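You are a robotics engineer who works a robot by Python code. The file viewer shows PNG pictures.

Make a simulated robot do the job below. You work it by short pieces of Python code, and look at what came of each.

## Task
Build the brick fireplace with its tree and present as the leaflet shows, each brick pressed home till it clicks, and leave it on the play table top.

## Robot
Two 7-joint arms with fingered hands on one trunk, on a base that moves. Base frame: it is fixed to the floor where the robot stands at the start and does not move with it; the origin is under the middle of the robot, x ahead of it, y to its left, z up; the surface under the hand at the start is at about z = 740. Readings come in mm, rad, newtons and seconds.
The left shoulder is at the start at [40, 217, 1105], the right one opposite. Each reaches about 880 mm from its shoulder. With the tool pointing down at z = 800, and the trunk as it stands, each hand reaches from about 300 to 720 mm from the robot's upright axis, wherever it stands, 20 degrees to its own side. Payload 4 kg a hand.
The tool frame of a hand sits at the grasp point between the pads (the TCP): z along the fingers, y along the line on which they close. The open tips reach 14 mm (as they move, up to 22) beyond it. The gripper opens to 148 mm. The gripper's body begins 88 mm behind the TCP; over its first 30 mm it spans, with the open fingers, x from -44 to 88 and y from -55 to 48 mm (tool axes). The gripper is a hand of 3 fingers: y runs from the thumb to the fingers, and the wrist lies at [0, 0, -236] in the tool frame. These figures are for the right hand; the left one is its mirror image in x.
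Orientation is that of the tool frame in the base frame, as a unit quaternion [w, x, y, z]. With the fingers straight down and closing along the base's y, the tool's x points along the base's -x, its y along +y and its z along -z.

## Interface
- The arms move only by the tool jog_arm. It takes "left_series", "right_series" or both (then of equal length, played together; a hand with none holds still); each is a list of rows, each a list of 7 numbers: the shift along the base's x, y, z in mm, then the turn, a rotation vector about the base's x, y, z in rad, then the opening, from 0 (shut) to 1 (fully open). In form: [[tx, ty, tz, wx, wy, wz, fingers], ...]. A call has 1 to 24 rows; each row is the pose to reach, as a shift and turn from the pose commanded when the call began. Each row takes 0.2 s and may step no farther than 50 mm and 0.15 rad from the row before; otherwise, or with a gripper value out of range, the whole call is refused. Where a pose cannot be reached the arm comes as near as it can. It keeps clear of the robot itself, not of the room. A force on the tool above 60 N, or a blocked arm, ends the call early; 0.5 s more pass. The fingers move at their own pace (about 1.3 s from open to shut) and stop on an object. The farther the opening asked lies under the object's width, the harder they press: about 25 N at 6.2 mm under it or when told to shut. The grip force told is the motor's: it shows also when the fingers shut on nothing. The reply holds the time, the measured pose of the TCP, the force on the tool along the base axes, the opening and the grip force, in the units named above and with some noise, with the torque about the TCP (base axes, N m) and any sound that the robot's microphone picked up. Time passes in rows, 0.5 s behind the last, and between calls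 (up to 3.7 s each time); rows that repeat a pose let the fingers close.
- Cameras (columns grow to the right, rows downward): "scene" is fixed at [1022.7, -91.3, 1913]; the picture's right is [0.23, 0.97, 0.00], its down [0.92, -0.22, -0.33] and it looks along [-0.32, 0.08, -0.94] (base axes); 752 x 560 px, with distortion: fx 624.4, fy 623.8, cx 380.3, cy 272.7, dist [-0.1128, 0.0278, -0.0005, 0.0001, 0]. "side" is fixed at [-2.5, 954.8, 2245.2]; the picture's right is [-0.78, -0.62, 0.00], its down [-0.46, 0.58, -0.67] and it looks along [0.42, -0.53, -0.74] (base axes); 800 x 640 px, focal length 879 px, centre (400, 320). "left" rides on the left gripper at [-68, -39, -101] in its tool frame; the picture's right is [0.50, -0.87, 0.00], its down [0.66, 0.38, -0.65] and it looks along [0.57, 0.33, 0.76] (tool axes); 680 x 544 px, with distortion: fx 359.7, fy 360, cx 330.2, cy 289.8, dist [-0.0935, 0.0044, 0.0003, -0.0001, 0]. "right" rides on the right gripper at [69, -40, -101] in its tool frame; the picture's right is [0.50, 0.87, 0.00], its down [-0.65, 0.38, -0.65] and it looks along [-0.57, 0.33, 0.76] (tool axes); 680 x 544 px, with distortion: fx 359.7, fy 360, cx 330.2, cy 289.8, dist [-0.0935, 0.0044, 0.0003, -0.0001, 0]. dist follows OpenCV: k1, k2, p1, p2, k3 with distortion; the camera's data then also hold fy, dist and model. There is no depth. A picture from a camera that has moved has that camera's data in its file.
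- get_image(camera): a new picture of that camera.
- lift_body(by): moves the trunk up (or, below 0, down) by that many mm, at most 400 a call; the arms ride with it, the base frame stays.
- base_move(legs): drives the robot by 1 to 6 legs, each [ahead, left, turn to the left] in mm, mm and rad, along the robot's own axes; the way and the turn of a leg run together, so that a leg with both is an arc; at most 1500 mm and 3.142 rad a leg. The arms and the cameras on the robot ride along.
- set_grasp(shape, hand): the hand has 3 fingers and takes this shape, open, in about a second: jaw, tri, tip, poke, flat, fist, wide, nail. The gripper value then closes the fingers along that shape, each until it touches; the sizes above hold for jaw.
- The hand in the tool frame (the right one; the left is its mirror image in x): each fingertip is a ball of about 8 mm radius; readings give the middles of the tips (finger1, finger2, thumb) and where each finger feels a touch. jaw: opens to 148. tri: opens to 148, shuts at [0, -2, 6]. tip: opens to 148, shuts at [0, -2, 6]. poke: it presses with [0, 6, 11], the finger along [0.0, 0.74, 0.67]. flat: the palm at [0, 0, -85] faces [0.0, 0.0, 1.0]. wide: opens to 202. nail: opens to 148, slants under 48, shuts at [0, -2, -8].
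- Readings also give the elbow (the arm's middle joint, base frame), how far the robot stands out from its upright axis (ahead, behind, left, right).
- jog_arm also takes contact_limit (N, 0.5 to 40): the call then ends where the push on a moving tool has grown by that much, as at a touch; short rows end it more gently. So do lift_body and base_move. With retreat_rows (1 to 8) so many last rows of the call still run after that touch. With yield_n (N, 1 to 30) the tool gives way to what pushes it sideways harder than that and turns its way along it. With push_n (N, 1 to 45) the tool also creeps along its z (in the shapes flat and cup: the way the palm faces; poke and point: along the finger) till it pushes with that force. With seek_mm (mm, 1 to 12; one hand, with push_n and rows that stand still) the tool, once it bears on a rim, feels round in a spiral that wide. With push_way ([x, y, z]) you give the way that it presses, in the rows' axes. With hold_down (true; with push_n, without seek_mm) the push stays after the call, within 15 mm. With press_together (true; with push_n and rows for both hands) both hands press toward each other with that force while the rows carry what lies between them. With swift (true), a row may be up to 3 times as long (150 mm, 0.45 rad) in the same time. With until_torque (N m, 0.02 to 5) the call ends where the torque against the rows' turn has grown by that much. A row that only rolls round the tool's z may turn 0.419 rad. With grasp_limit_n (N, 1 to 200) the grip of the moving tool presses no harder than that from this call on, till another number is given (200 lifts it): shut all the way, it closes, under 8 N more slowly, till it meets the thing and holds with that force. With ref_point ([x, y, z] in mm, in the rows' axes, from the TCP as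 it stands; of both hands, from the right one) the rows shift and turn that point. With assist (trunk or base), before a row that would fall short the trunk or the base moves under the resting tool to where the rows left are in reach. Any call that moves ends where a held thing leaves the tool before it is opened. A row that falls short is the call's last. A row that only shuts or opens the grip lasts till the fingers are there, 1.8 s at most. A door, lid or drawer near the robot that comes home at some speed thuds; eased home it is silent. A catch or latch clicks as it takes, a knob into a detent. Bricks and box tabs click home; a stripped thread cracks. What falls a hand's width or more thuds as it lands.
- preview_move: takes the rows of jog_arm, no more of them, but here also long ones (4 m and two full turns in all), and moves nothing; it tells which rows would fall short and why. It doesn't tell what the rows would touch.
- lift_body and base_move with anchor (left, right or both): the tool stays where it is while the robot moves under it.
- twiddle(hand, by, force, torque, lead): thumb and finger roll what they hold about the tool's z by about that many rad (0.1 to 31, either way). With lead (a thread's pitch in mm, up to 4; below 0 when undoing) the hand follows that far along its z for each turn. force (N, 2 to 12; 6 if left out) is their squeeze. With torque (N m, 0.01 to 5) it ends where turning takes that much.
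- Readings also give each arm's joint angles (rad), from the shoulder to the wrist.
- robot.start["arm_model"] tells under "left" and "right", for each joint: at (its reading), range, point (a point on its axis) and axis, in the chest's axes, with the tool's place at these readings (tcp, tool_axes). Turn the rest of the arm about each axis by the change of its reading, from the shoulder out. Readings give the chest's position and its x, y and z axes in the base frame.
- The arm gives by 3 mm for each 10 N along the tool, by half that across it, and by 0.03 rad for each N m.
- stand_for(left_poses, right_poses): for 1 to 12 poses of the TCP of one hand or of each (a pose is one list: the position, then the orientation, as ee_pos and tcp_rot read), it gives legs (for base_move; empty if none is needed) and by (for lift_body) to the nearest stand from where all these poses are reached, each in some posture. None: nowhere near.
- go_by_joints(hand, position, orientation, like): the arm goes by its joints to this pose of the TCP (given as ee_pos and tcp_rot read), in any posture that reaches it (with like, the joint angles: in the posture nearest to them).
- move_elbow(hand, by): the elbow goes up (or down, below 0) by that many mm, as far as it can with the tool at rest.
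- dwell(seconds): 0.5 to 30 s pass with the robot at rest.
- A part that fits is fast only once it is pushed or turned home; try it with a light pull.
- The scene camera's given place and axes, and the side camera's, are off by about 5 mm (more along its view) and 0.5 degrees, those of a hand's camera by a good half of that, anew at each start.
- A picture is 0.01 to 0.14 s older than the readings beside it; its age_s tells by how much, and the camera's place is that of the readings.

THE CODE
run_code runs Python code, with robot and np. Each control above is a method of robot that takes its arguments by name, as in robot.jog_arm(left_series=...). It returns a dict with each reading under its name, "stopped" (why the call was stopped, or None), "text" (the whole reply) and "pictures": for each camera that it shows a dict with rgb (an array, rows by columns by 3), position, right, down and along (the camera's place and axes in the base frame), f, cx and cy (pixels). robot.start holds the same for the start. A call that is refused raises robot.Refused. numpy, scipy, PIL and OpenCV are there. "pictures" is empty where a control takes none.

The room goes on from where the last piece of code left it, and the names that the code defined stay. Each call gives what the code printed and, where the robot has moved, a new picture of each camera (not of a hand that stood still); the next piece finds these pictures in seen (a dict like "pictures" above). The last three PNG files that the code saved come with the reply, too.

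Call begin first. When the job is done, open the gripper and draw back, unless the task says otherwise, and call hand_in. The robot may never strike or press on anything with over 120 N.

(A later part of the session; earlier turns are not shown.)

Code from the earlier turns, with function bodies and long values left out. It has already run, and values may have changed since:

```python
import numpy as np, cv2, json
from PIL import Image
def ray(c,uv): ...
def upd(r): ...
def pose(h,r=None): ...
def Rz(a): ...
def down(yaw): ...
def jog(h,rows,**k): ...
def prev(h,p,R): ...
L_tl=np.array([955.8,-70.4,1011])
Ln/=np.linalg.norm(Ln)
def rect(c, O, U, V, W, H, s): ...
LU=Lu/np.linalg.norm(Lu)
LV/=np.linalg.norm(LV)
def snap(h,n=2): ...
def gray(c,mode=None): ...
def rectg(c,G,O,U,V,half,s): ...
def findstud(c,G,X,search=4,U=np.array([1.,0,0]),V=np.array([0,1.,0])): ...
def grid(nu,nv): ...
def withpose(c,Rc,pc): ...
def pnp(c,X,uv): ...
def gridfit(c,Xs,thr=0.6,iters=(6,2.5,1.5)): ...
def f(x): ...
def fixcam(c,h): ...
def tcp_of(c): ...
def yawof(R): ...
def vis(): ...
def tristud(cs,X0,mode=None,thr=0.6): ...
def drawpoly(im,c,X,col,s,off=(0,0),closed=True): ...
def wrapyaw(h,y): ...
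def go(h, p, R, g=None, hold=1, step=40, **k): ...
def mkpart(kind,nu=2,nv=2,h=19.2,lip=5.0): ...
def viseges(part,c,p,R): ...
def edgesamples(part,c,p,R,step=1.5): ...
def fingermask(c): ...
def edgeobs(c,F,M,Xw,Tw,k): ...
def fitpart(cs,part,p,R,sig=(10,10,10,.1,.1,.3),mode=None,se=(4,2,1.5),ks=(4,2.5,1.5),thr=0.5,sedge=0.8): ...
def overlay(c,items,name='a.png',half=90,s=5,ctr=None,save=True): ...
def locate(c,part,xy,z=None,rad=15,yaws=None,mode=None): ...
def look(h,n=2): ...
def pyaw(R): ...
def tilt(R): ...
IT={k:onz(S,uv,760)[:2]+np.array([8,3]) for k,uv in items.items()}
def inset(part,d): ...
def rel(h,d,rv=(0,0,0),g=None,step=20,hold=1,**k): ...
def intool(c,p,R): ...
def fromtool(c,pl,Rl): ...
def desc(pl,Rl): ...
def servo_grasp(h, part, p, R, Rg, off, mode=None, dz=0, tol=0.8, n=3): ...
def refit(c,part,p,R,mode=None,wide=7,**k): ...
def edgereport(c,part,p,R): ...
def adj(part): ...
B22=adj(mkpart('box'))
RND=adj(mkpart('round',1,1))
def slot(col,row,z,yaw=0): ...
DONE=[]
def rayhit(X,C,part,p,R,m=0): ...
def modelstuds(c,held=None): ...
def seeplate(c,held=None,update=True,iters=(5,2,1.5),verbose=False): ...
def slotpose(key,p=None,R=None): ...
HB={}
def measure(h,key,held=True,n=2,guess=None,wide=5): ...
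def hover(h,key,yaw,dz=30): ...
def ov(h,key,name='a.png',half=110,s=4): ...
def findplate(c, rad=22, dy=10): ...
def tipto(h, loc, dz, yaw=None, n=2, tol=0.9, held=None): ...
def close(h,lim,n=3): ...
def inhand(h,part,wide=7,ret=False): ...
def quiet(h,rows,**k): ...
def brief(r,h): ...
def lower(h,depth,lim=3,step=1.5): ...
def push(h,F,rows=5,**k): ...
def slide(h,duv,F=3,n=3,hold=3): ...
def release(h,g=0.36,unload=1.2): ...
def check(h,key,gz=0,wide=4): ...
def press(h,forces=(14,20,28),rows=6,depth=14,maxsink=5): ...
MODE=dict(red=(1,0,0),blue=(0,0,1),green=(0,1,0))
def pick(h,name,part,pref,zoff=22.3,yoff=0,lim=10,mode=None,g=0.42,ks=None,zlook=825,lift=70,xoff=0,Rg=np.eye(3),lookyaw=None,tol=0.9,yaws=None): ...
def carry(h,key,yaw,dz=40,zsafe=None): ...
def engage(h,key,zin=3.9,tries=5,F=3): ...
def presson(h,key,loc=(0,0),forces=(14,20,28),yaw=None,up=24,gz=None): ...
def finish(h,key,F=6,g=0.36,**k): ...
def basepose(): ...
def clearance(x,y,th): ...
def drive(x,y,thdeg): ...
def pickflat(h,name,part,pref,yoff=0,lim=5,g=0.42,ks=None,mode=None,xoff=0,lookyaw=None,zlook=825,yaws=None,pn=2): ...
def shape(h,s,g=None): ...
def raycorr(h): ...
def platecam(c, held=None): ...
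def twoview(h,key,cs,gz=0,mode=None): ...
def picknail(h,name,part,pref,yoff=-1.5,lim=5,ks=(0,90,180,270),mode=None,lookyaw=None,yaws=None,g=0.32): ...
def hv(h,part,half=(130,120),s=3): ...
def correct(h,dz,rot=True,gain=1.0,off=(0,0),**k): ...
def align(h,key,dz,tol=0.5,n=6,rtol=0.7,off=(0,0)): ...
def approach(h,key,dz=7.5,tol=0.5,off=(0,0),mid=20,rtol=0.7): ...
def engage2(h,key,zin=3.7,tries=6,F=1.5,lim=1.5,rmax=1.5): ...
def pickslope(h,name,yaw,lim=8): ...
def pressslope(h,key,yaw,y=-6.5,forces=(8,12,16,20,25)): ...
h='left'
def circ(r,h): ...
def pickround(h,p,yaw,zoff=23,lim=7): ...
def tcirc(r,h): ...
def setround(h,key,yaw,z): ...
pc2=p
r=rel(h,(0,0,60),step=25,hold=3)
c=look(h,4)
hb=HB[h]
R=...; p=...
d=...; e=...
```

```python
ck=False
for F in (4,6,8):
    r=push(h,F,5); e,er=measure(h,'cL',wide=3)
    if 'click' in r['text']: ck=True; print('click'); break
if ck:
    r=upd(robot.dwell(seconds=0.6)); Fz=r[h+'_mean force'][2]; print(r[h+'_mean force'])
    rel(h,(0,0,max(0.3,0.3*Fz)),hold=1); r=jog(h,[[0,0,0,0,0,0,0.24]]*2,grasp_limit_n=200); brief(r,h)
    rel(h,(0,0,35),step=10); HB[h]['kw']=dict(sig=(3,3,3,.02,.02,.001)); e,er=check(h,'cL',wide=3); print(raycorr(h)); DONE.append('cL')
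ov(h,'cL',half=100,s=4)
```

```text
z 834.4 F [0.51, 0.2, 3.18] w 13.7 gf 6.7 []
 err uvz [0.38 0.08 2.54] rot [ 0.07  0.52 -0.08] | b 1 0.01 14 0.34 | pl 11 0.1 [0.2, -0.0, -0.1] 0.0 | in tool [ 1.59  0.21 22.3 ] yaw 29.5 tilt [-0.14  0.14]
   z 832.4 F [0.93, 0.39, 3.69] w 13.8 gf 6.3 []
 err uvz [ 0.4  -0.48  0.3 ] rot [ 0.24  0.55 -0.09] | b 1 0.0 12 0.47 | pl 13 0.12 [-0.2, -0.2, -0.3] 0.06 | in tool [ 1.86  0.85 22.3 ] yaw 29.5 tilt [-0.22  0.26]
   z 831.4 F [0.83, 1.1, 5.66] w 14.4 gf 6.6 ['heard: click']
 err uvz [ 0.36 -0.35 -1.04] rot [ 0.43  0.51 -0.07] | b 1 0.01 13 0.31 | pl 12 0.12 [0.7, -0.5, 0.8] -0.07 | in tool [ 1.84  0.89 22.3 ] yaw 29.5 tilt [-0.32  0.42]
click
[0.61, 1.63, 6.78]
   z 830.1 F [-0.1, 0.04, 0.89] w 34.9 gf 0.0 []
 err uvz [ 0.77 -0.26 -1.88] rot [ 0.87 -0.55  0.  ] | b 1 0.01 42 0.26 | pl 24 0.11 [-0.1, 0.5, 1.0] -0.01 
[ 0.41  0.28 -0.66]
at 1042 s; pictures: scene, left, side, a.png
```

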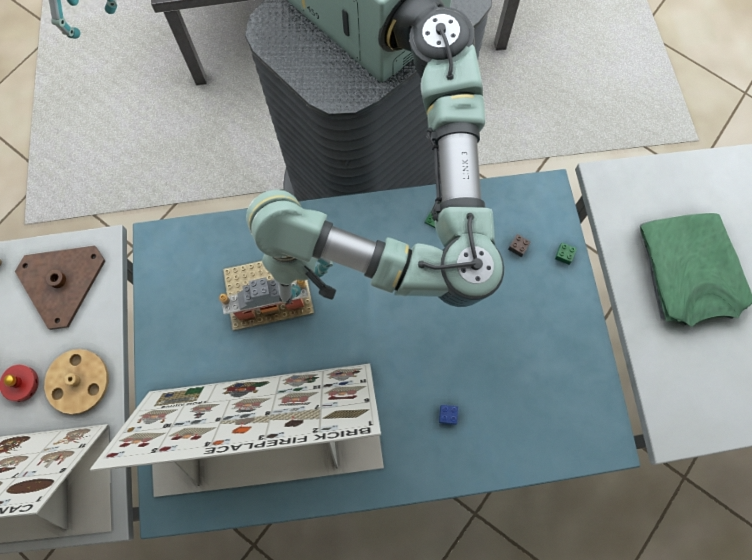

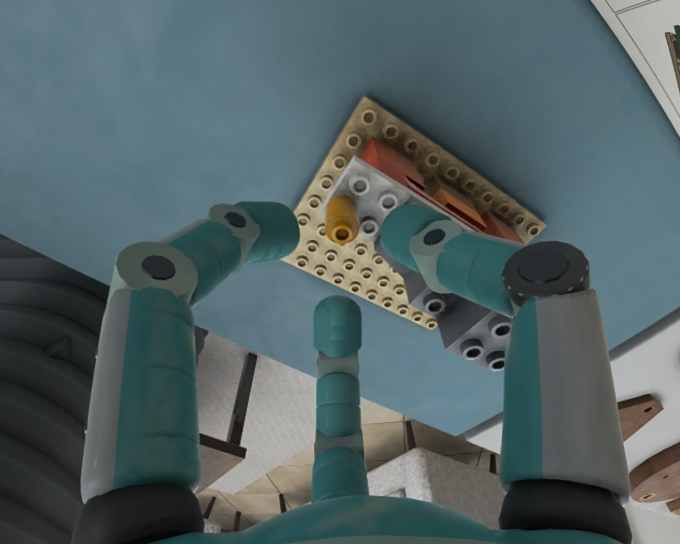

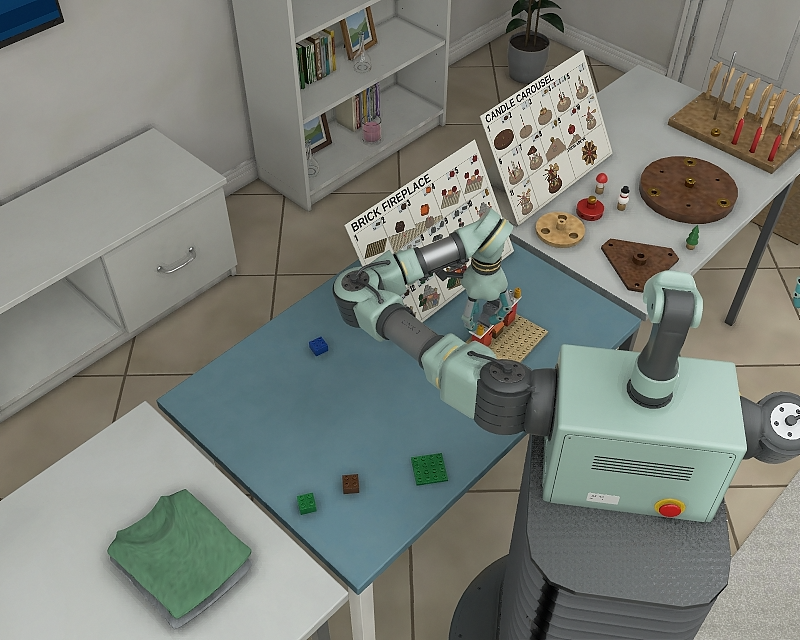

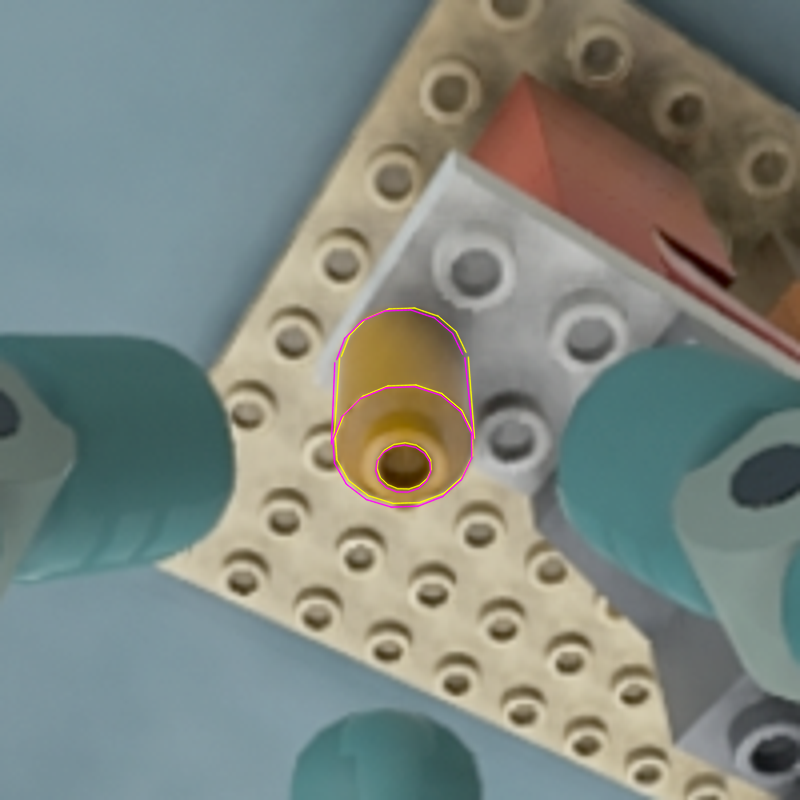

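```python
p_,R_=pose(h); rel(h,(0,0,945-p_[2]),step=25,hold=0)
print(prev(h,[660,-150,945],down(-45))[:200])
go(h,[660,-150,945],down(-45),g=1.0,hold=0)
print(prev(h,[720,-150,900],down(-150))[:300])
```

```text
every row is in reach
left fingertips at the last pose, as now bent (base frame): [[685.0, -155.0, 938.0], [654.0, -124.0, 938.0], [642.0, -166.0, 938.0]]
every row is in reach
left fingertips at the last pose, as now bent (base frame): [[679.0, -222.0, 894.0], [803.0, -150.0, 894.0], [679.0, -79.0, 895.0]]
at 1047 s; pictures: scene, left, side
```

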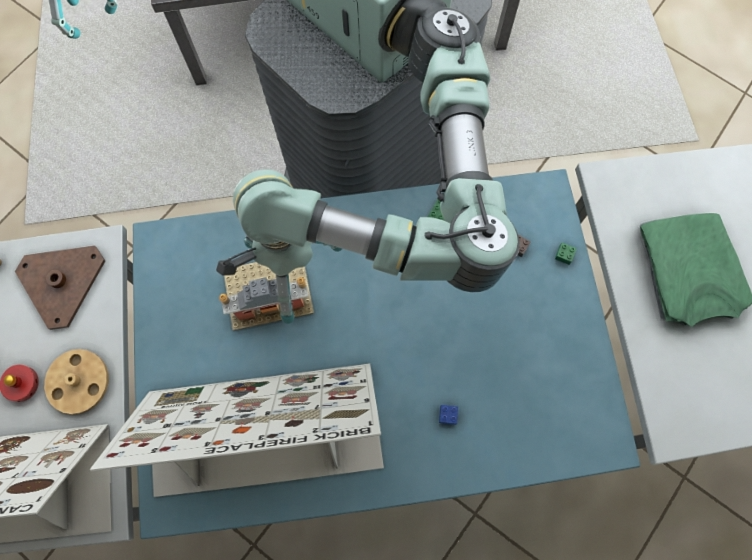

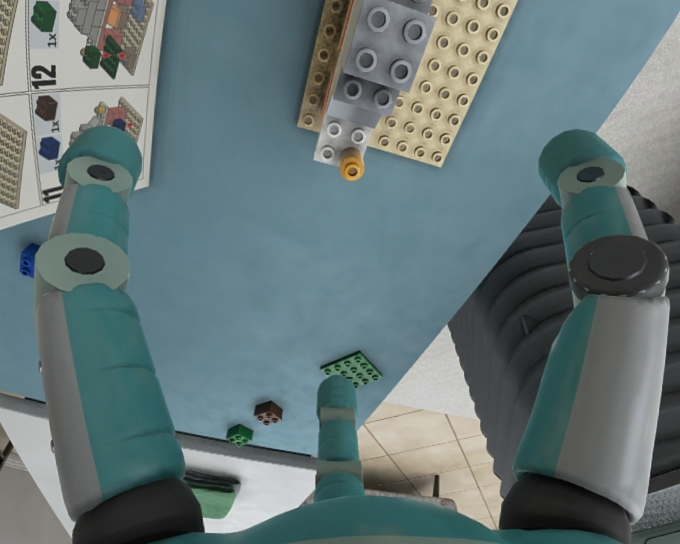

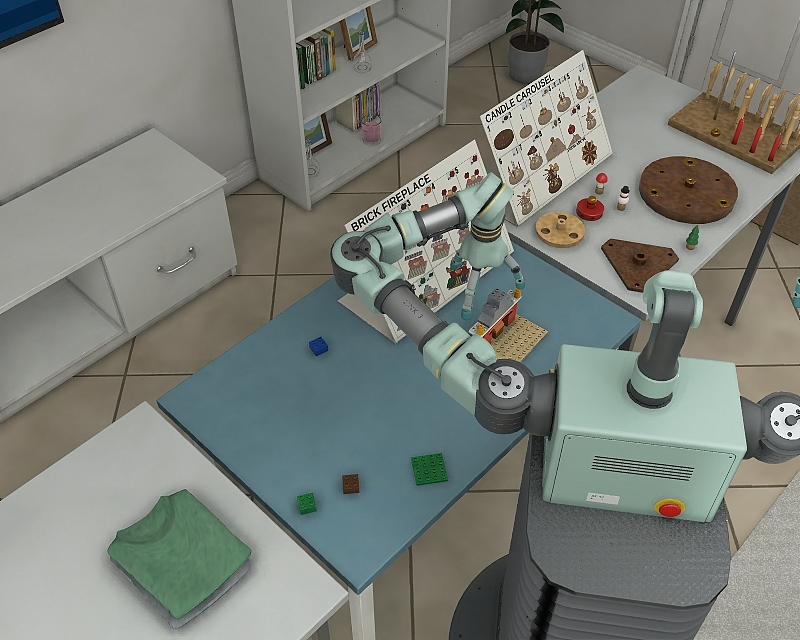

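```python
def leafclear(p,R):
    tips=p+np.array([[71,41,6],[-71,41,6],[0,-82,6]])@R.T
    return ((tips-L_tl)@Ln-8).min()
P1=np.array([735,-130,915.]);P2=np.array([715,-400,915.])
print(leafclear(P1,down(-150)),leafclear(P2,down(-150)),prev(h,P1,down(-150))[:100])
go(h,[700,-130,945],down(-150),hold=0); go(h,P1,down(-150)); cl1=look(h,4)
print(prev(h,P2,down(-150))[:200])
Image.fromarray(cl1['rgb'][::-1,::-1]).resize((1360,1088),Image.BICUBIC).save('a.png')
```

```text
53.3466590547187 46.26579278988375 every row is in reach
left fingertips at the last pose, as now bent (base frame): [[694.0, -202.0, 9
left hand would fall short: row 3, 4, 5 (row 3: joint 7 at its end (1 is at the shoulder); short by 48.0 mm and 0.0 rad; no clear posture reaches the last pose from here; it does with the base 100.0 m
at 1051 s; pictures: scene, left, side, a.png
```

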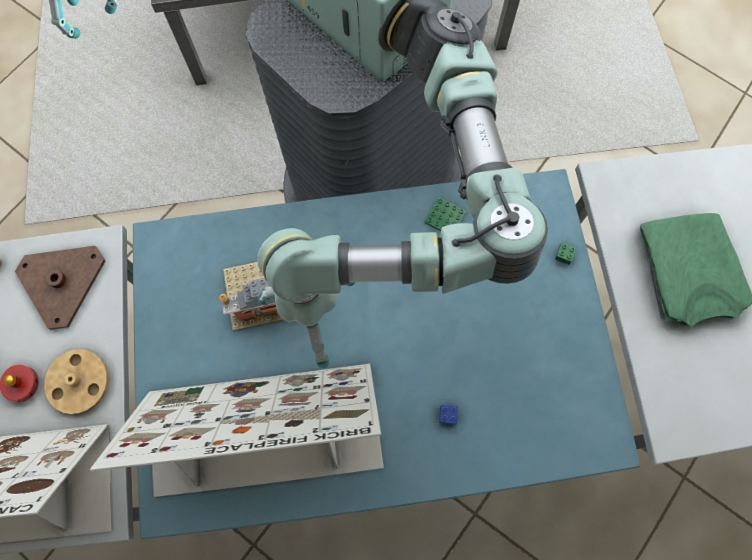

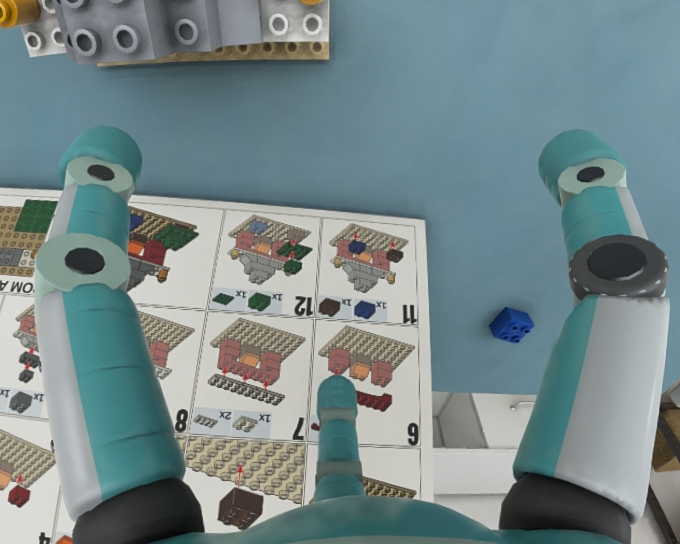

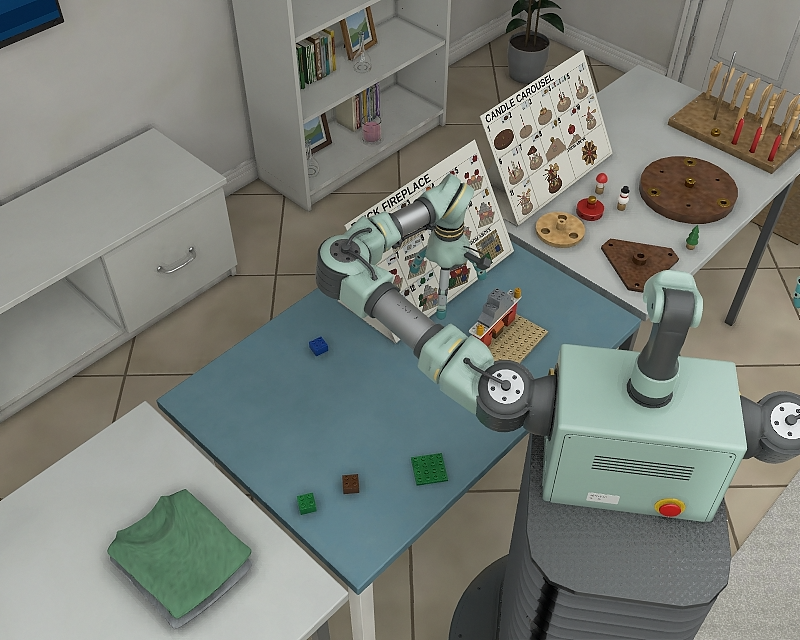

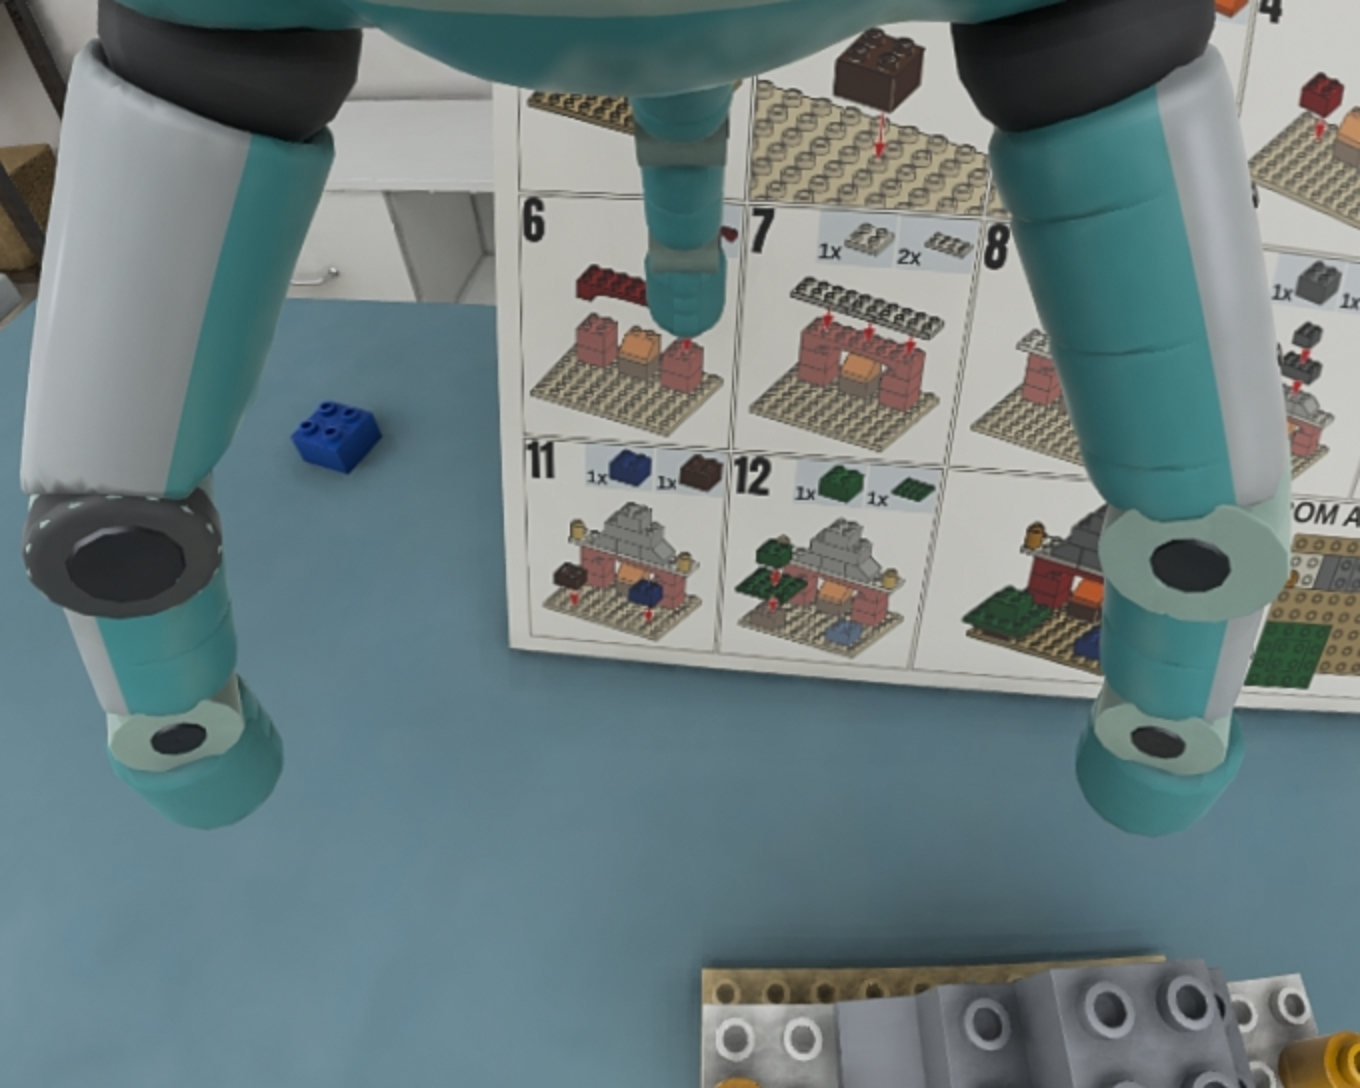

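```python
P2=np.array([715,-360,930.]); R2=down(-125)
print(leafclear(P2,R2),prev(h,P2,R2)[:200])
go(h,[730,-130,935],down(-125),hold=0); go(h,P2,R2); cl2=look(h,4)
Image.fromarray(cl2['rgb'][::-1,::-1]).resize((1360,1088),Image.BICUBIC).save('a.png')
```

```text
67.17497972030583 every row is in reach
left fingertips at the last pose, as now bent (base frame): [[707.0, -441.0, 922.0], [789.0, -324.0, 922.0], [647.0, -312.0, 923.0]]
at 1054 s; pictures: scene, left, side, a.png
```

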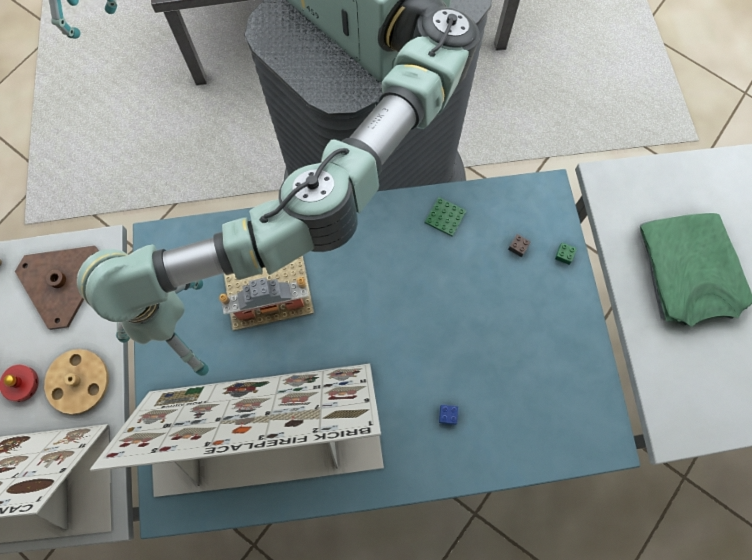

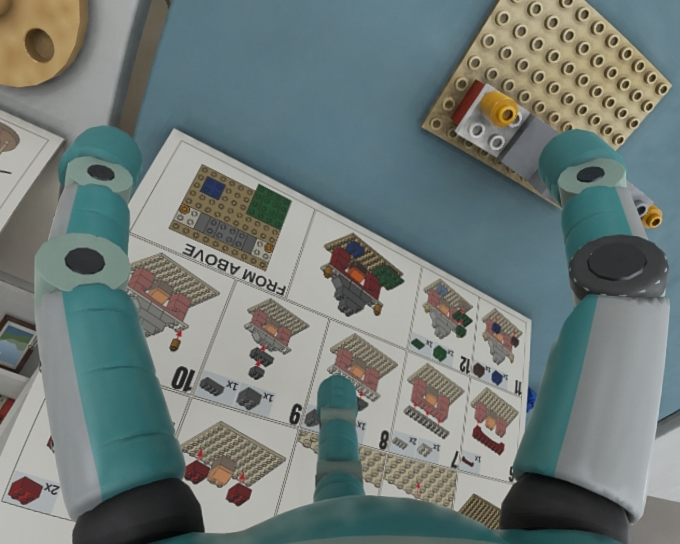

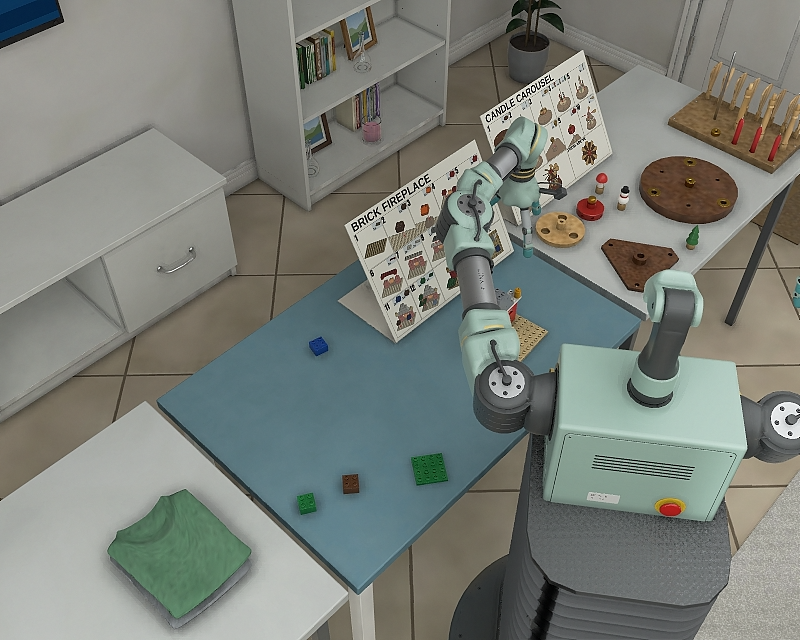

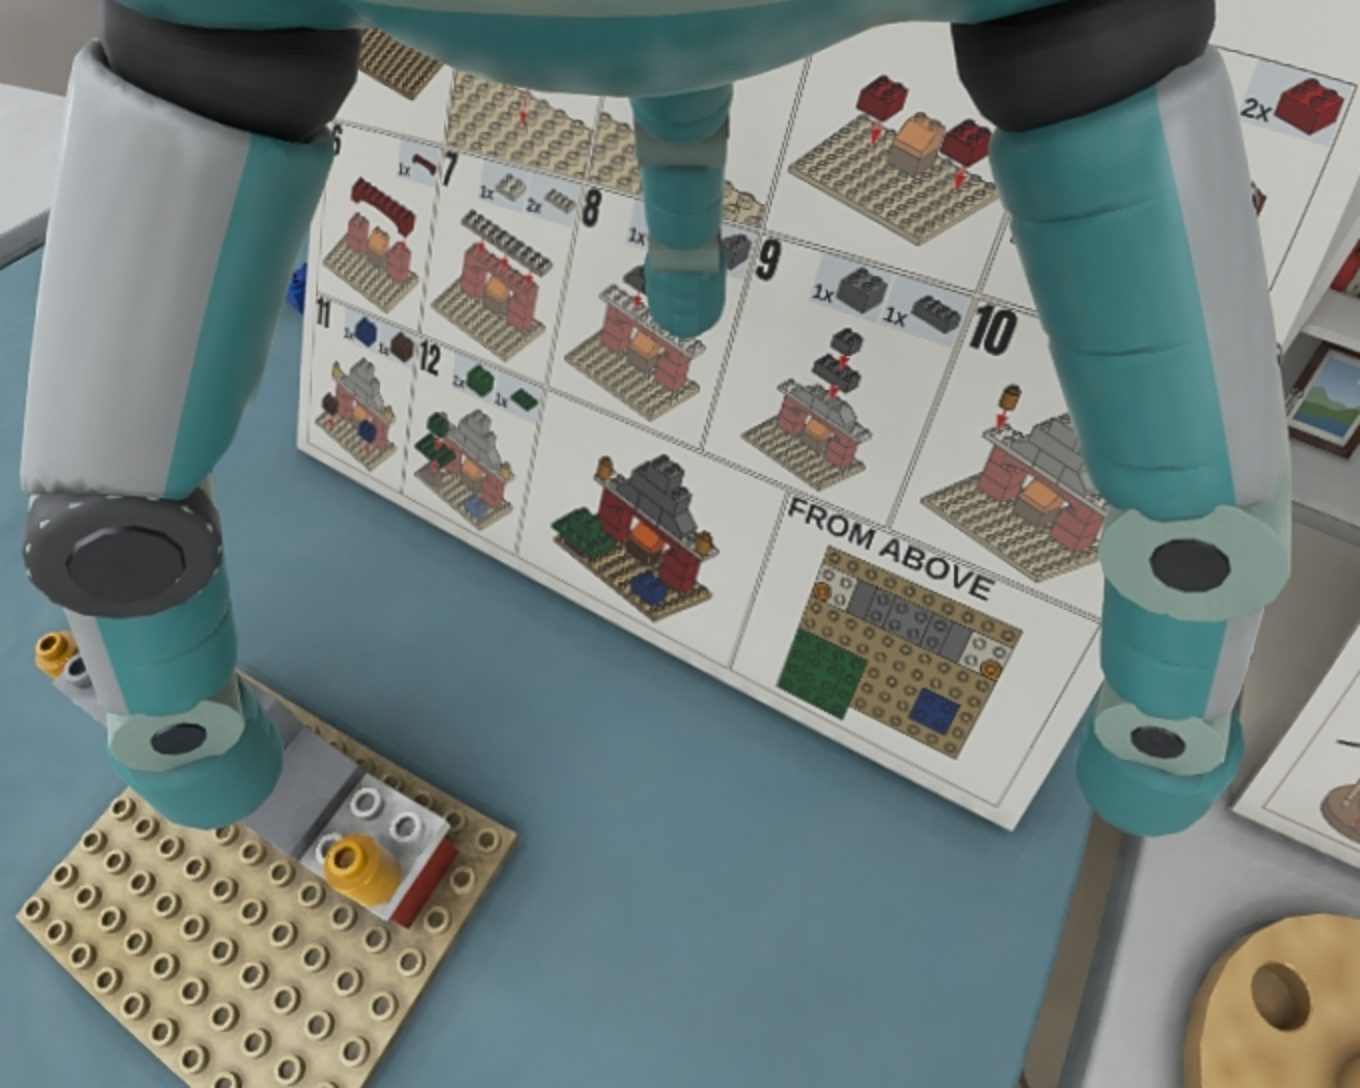

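```python
def hitleaf(c,uv):
    d=ray(c,uv); d=np.array(d).reshape(-1)[-3:]; t=((L_tl-c['position'])@Ln)/(d@Ln); X=c['position']+t*d; return (X-L_tl)@LU,(X-L_tl)@LV
a,b=hitleaf(cl2,np.array([232.,218.])); print(a,b)
im=rect(cl2,L_tl,LU,LV,(a-150,a+55),(b-55,b+50),7); Image.fromarray(im).save('a.png')
a1,b1=hitleaf(cl1,np.array([320.,260.])); im=rect(cl1,L_tl,LU,LV,(a1-100,a1+100),(b1-55,b1+50),7); Image.fromarray(im).save('b.png')
```

```text
347.7719228203503 251.20140391129087
at 1054 s; pictures: a.png, b.png
```

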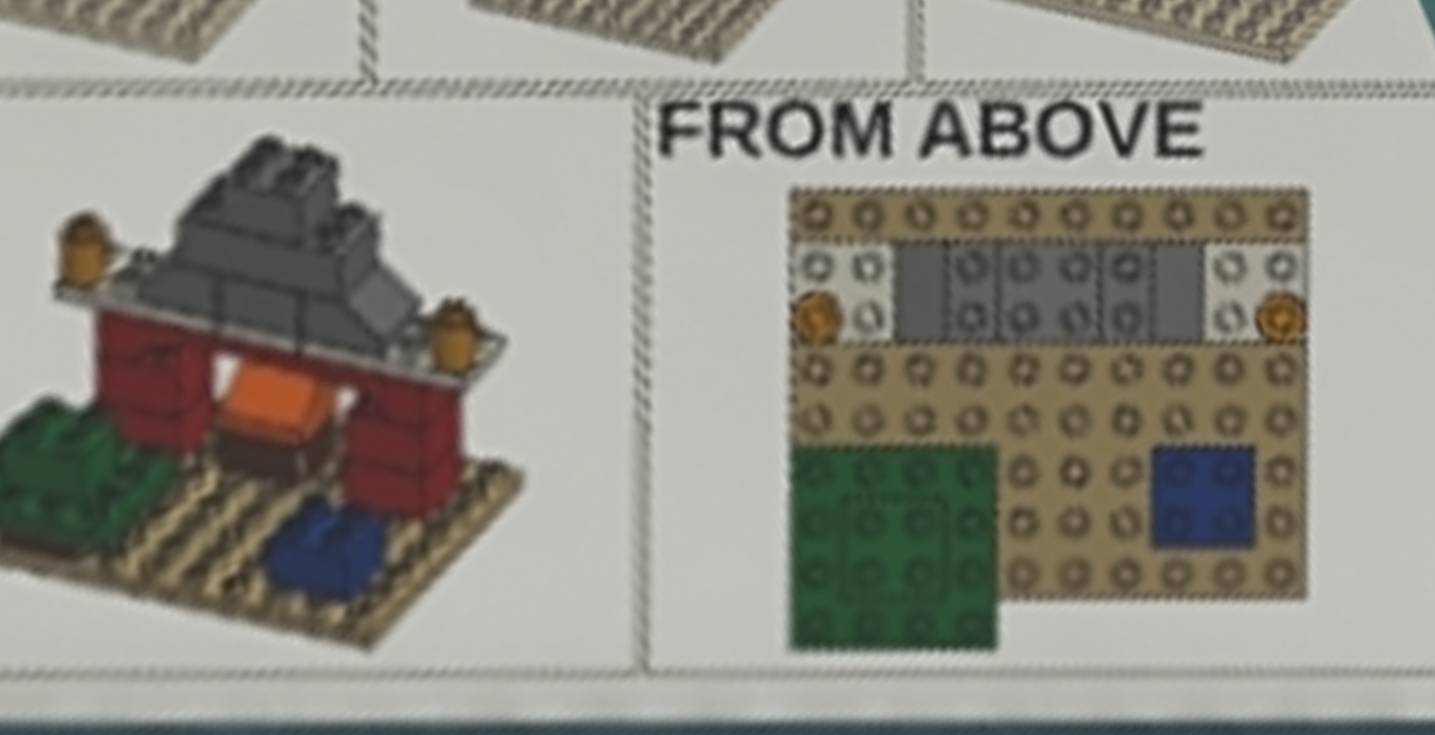

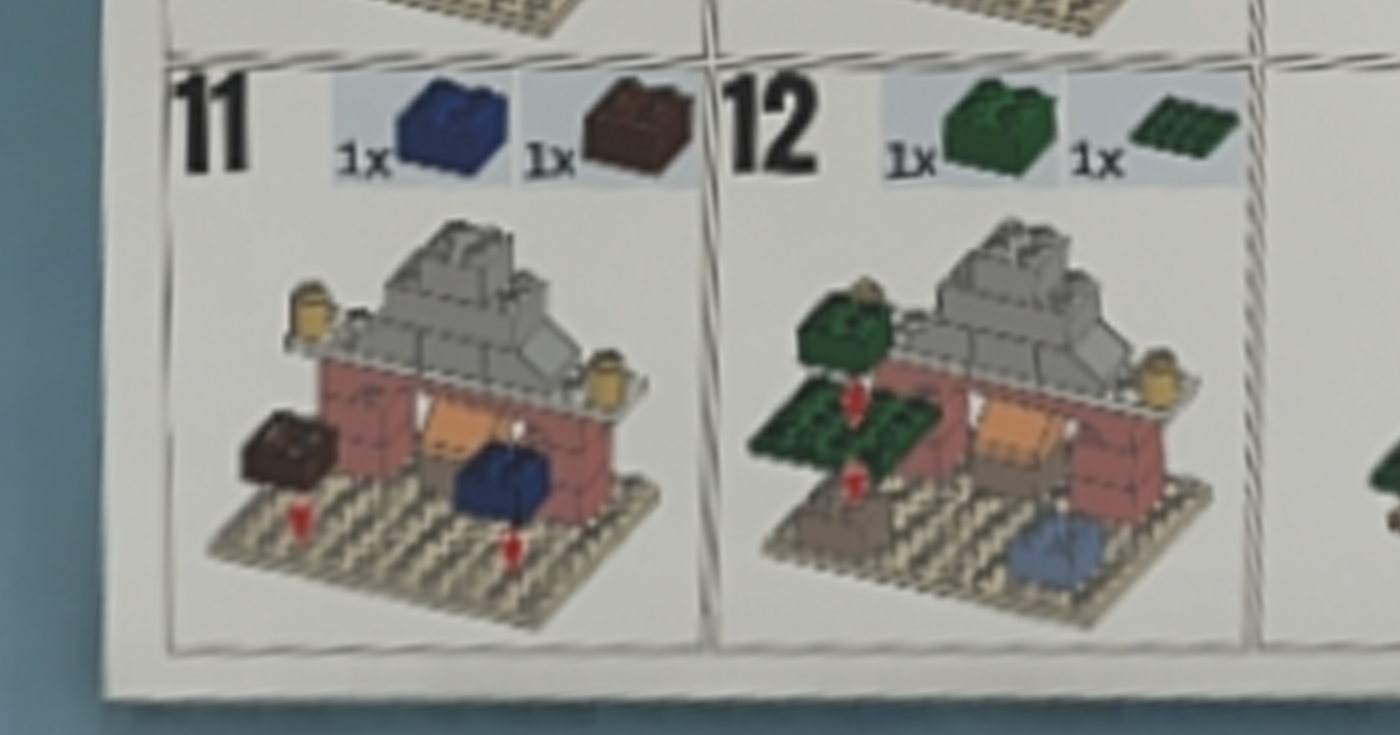

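```python
go(h,[680,-200,950],down(-70),g=0.5,hold=0); go(h,[690,80,940],down(30),hold=0); go(h,[860,110,880],down(90),hold=0)
IT['blue']=[935.,64.]
pick(h,'blue',B22,95,zoff=23.3,yoff=-1.5,mode=MODE['blue'],zlook=825,lift=70); hv(h,B22)
```

```text
found [935.78  64.88 739.61] 71.0 {'ns': 4, 'srms': 0.07, 'ne': 113, 'emed': 0.14, 'q': 0.73, 'sc': 0.52}
  servo [  1.23   0.3  -24.77] [ 0.28 -0.24 -0.12] {'ns': 4, 'srms': 0.09, 'ne': 140, 'emed': 0.15, 'q': 0.66}
  servo [-0.36 -0.1  -3.85] [-0.12  0.32 -0.08] {'ns': 4, 'srms': 0.1, 'ne': 138, 'emed': 0.19, 'q': 0.68}
  servo [-0.82 -0.21 -0.05] [-0.09  0.34 -0.17] {'ns': 4, 'srms': 0.09, 'ne': 138, 'emed': 0.15, 'q': 0.68}
  before in tool [ 0.54  2.31 23.35] yaw -0.2 tilt [0.17 0.13]
   closed w 30.5 gf 9.8 F [-0.15, 0.05, 0.01] tips [[-22.0, 11.2, 5.2], [21.1, 11.1, 5.3], [0.0, -17.8, 5.1]] touch [[-15.5, 10.4, 4.5], [14.7, 11.0, 5.5], [-0.1, -13.1, 5.2]]
   in tool [-0.36  2.47 22.23] yaw -0.6 tilt [0.23 2.2 ] {'ns': 4, 'srms': 0.07, 'ne': 77, 'emed': 0.17, 'q': 0.68}
   in tool [-0.24  2.67 22.37] yaw -0.6 tilt [0.13 1.48] {'ns': 4, 'srms': 0.08, 'ne': 77, 'emed': 0.16, 'q': 0.65}
at 1070 s; pictures: scene, left, side, a.png
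```

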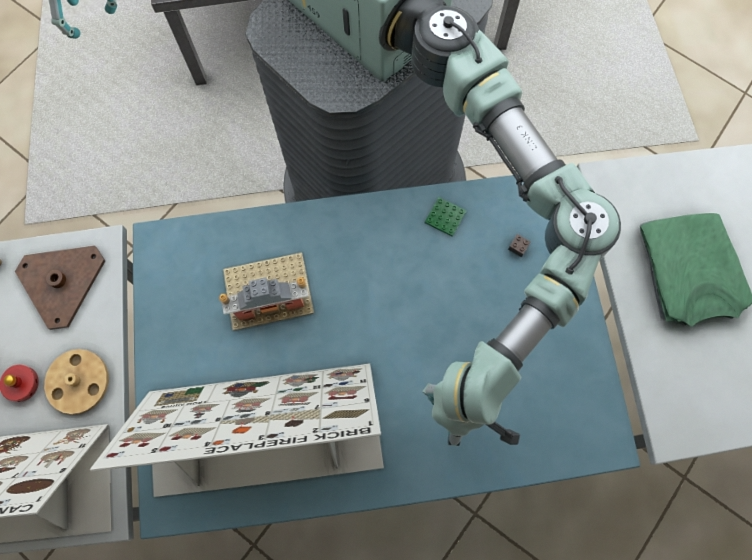

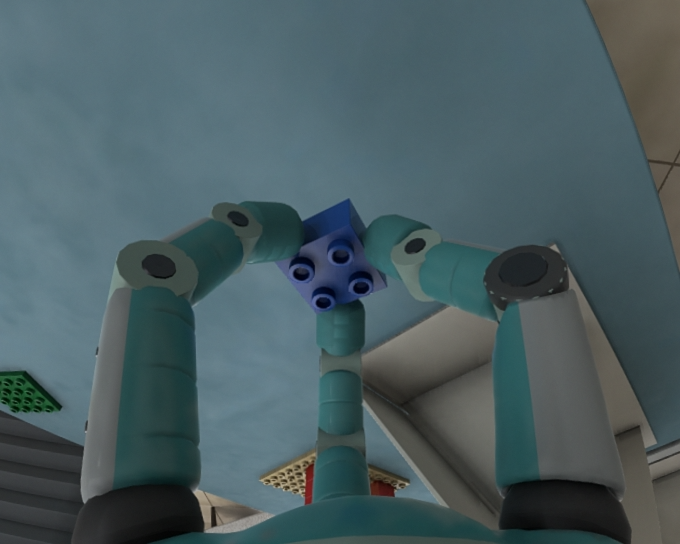

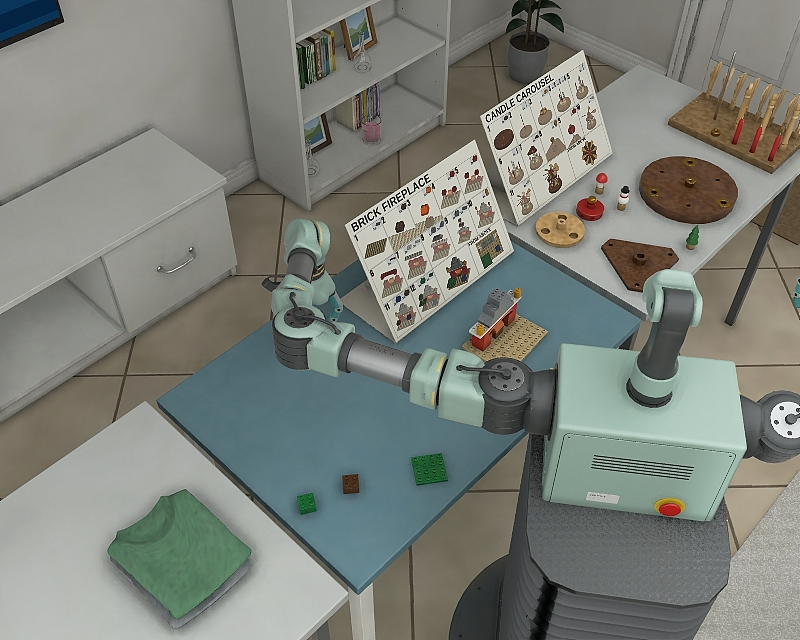

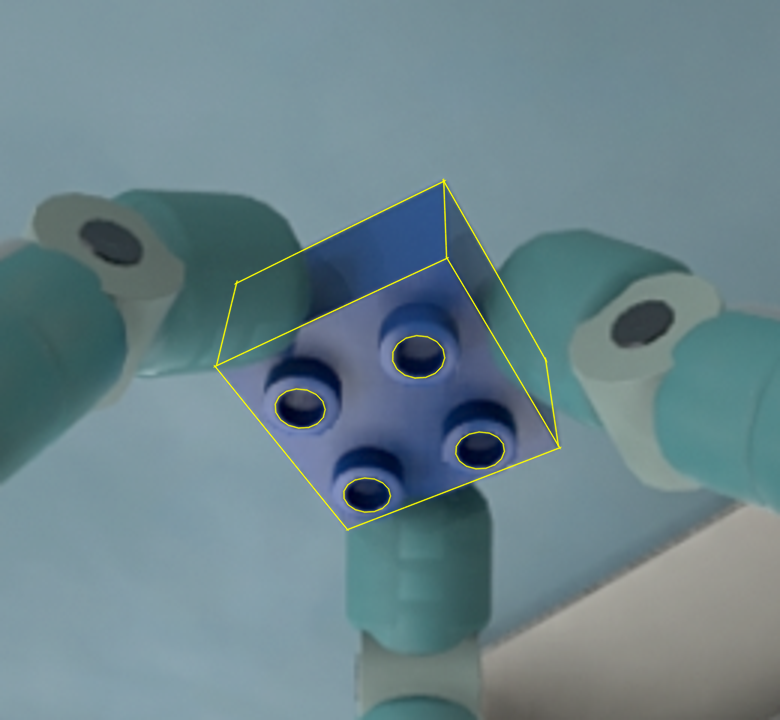

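```python
go(h,[860,120,890],down(70),hold=0); go(h,[700,70,935],down(0),hold=0); go(h,[590,-100,940],down(-70),hold=0)
pt,Rt=hover(h,'blue',-90,30); print(pt,yawof(Rt)); print(prev(h,pt+[-25,0,140],Rt)[:150])
go(h,pt+[-25,0,140],Rt); print(prev(h,pt+[0,0,-30],Rt)[:250]); seeplate(look(h,1)); pt,Rt=hover(h,'blue',-90,30)
go(h,pt+[-25,0,10],Rt,step=25); e,er=measure(h,'blue')
```

```text
[ 588.19 -263.62  797.84] -89.8885447417278
every row is in reach
left fingertips at the last pose, as now bent (base frame): [[576.0, -286.0, 933.0], [576.0, -243.0, 933.0], [547.0, -264.0, 932
every row is in reach
left fingertips at the last pose, as now bent (base frame): [[599.0, -285.0, 763.0], [599.0, -242.0, 763.0], [570.0, -263.0, 762.0]]
 err uvz [ -0.48 -26.07  40.19] rot [1.26 0.48 0.13] | b 4 0.08 80 0.15 | pl 16 0.1 [-0.4, -0.4, 0.2] -0.14 | in tool [-0.18  2.46 22.27] yaw -0.4 tilt [0.64 0.12]
at 1080 s; pictures: scene, left, side
```

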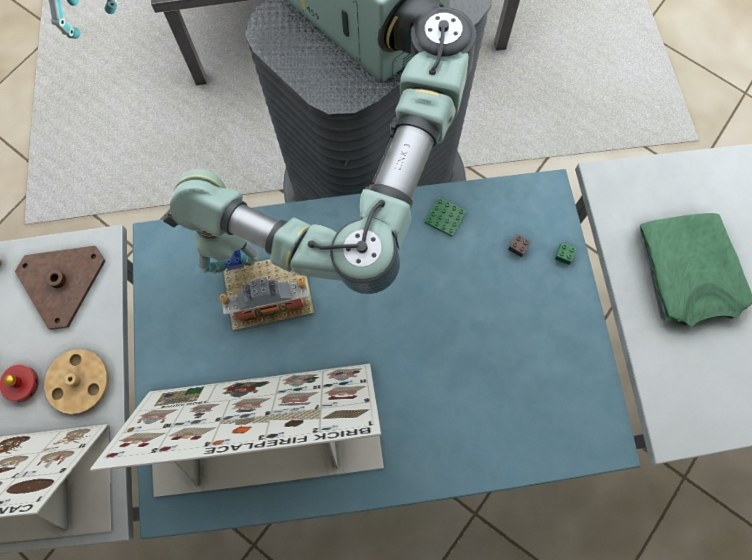

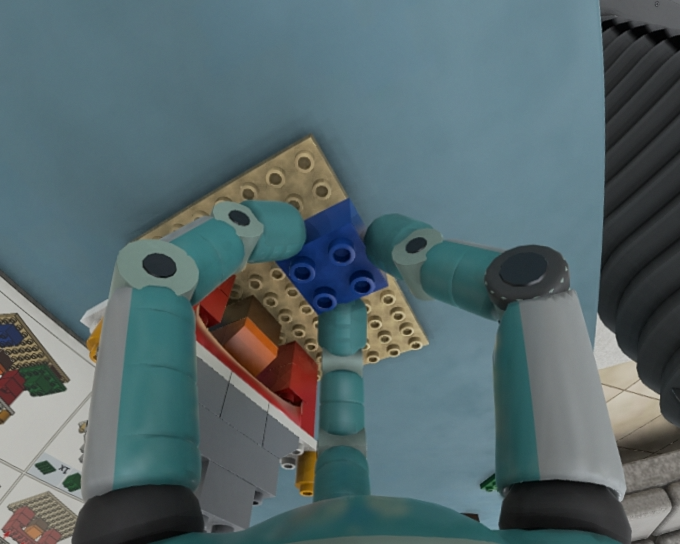

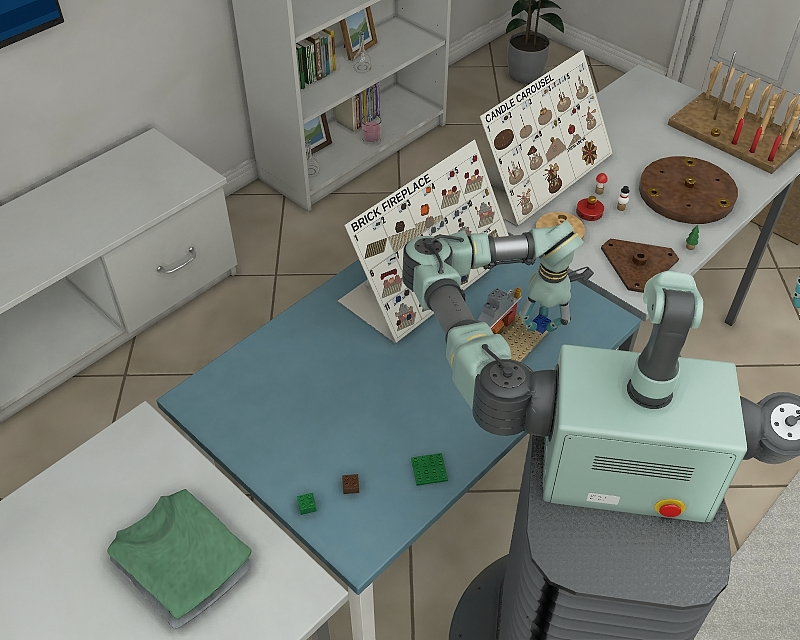

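```python
c=HB[h]['c']; pt,Rt=tcp_of(c); o=Rt.T@(c['position']-pt); ax=np.array([-.866,.5,0]); n=np.array([-.5,-.866,0])
for nm,uv,off in [('dist joint',(238,216),10),('mid joint',(157,263),12),('mid outer',(116,263),12),('link outer',(88,400),6),('base outer',(72,535),8)]:
    d=Rt.T@np.array(ray(c,np.array(uv,float))).reshape(-1)[-3:]; t=(off-o@n)/(d@n); X=o+t*d; print(nm,'r %.0f z %.0f'%(X@ax,X[2]))
```

```text
dist joint r 41 z -9
mid joint r 53 z -43
mid outer r 60 z -47
link outer r 53 z -72
base outer r 47 z -92
at 1080 s; pictures: none, as the robot has not moved
```

```python
r=correct(h,20,contact_limit=3); assert not r['stopped']
e,er=align(h,'blue',7.5,tol=0.5); ok=engage(h,'blue'); print(ok); ov(h,'blue',half=120,s=3)
```

```text
err uvz [-1.01 -0.02 20.83] rot [ 0.52  0.2  -0.24] | b 4 0.09 82 0.15 | pl 20 0.06 [-0.4, -0.9, 0.2] -0.1 | in tool [-0.2   2.6  22.34] yaw -0.9 tilt [0.67 0.08]
 err uvz [ 0.99 -0.19  7.21] rot [-0.3  -0.19 -0.24] | b 4 0.09 83 0.19 | pl 23 0.09 [-0.1, 0.2, -0.3] 0.12 | in tool [-0.28  2.53 22.23] yaw -0.8 tilt [0.66 0.18]
 err uvz [ 0.35 -0.27  7.72] rot [-0.21 -0.31 -0.36] | b 4 0.09 83 0.18 | pl 23 0.08 [0.0, -0.2, -0.9] -0.02 | in tool [-0.28  2.54 22.23] yaw -1.0 tilt [0.63 0.09]
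   z 770.2 F [-0.8, -0.8, 0.9] w 30.7 gf 9.8 ['touch']
 err uvz [0.05 0.01 3.2 ] rot [-0.32 -0.76 -0.05] | b 4 0.09 84 0.18 | pl 25 0.08 [0.7, 0.6, -0.3] 0.05 | in tool [-0.29  2.23 21.94] yaw -0.6 tilt [0.1  0.18]
True
at 1085 s; pictures: scene, left, side, a.png
```

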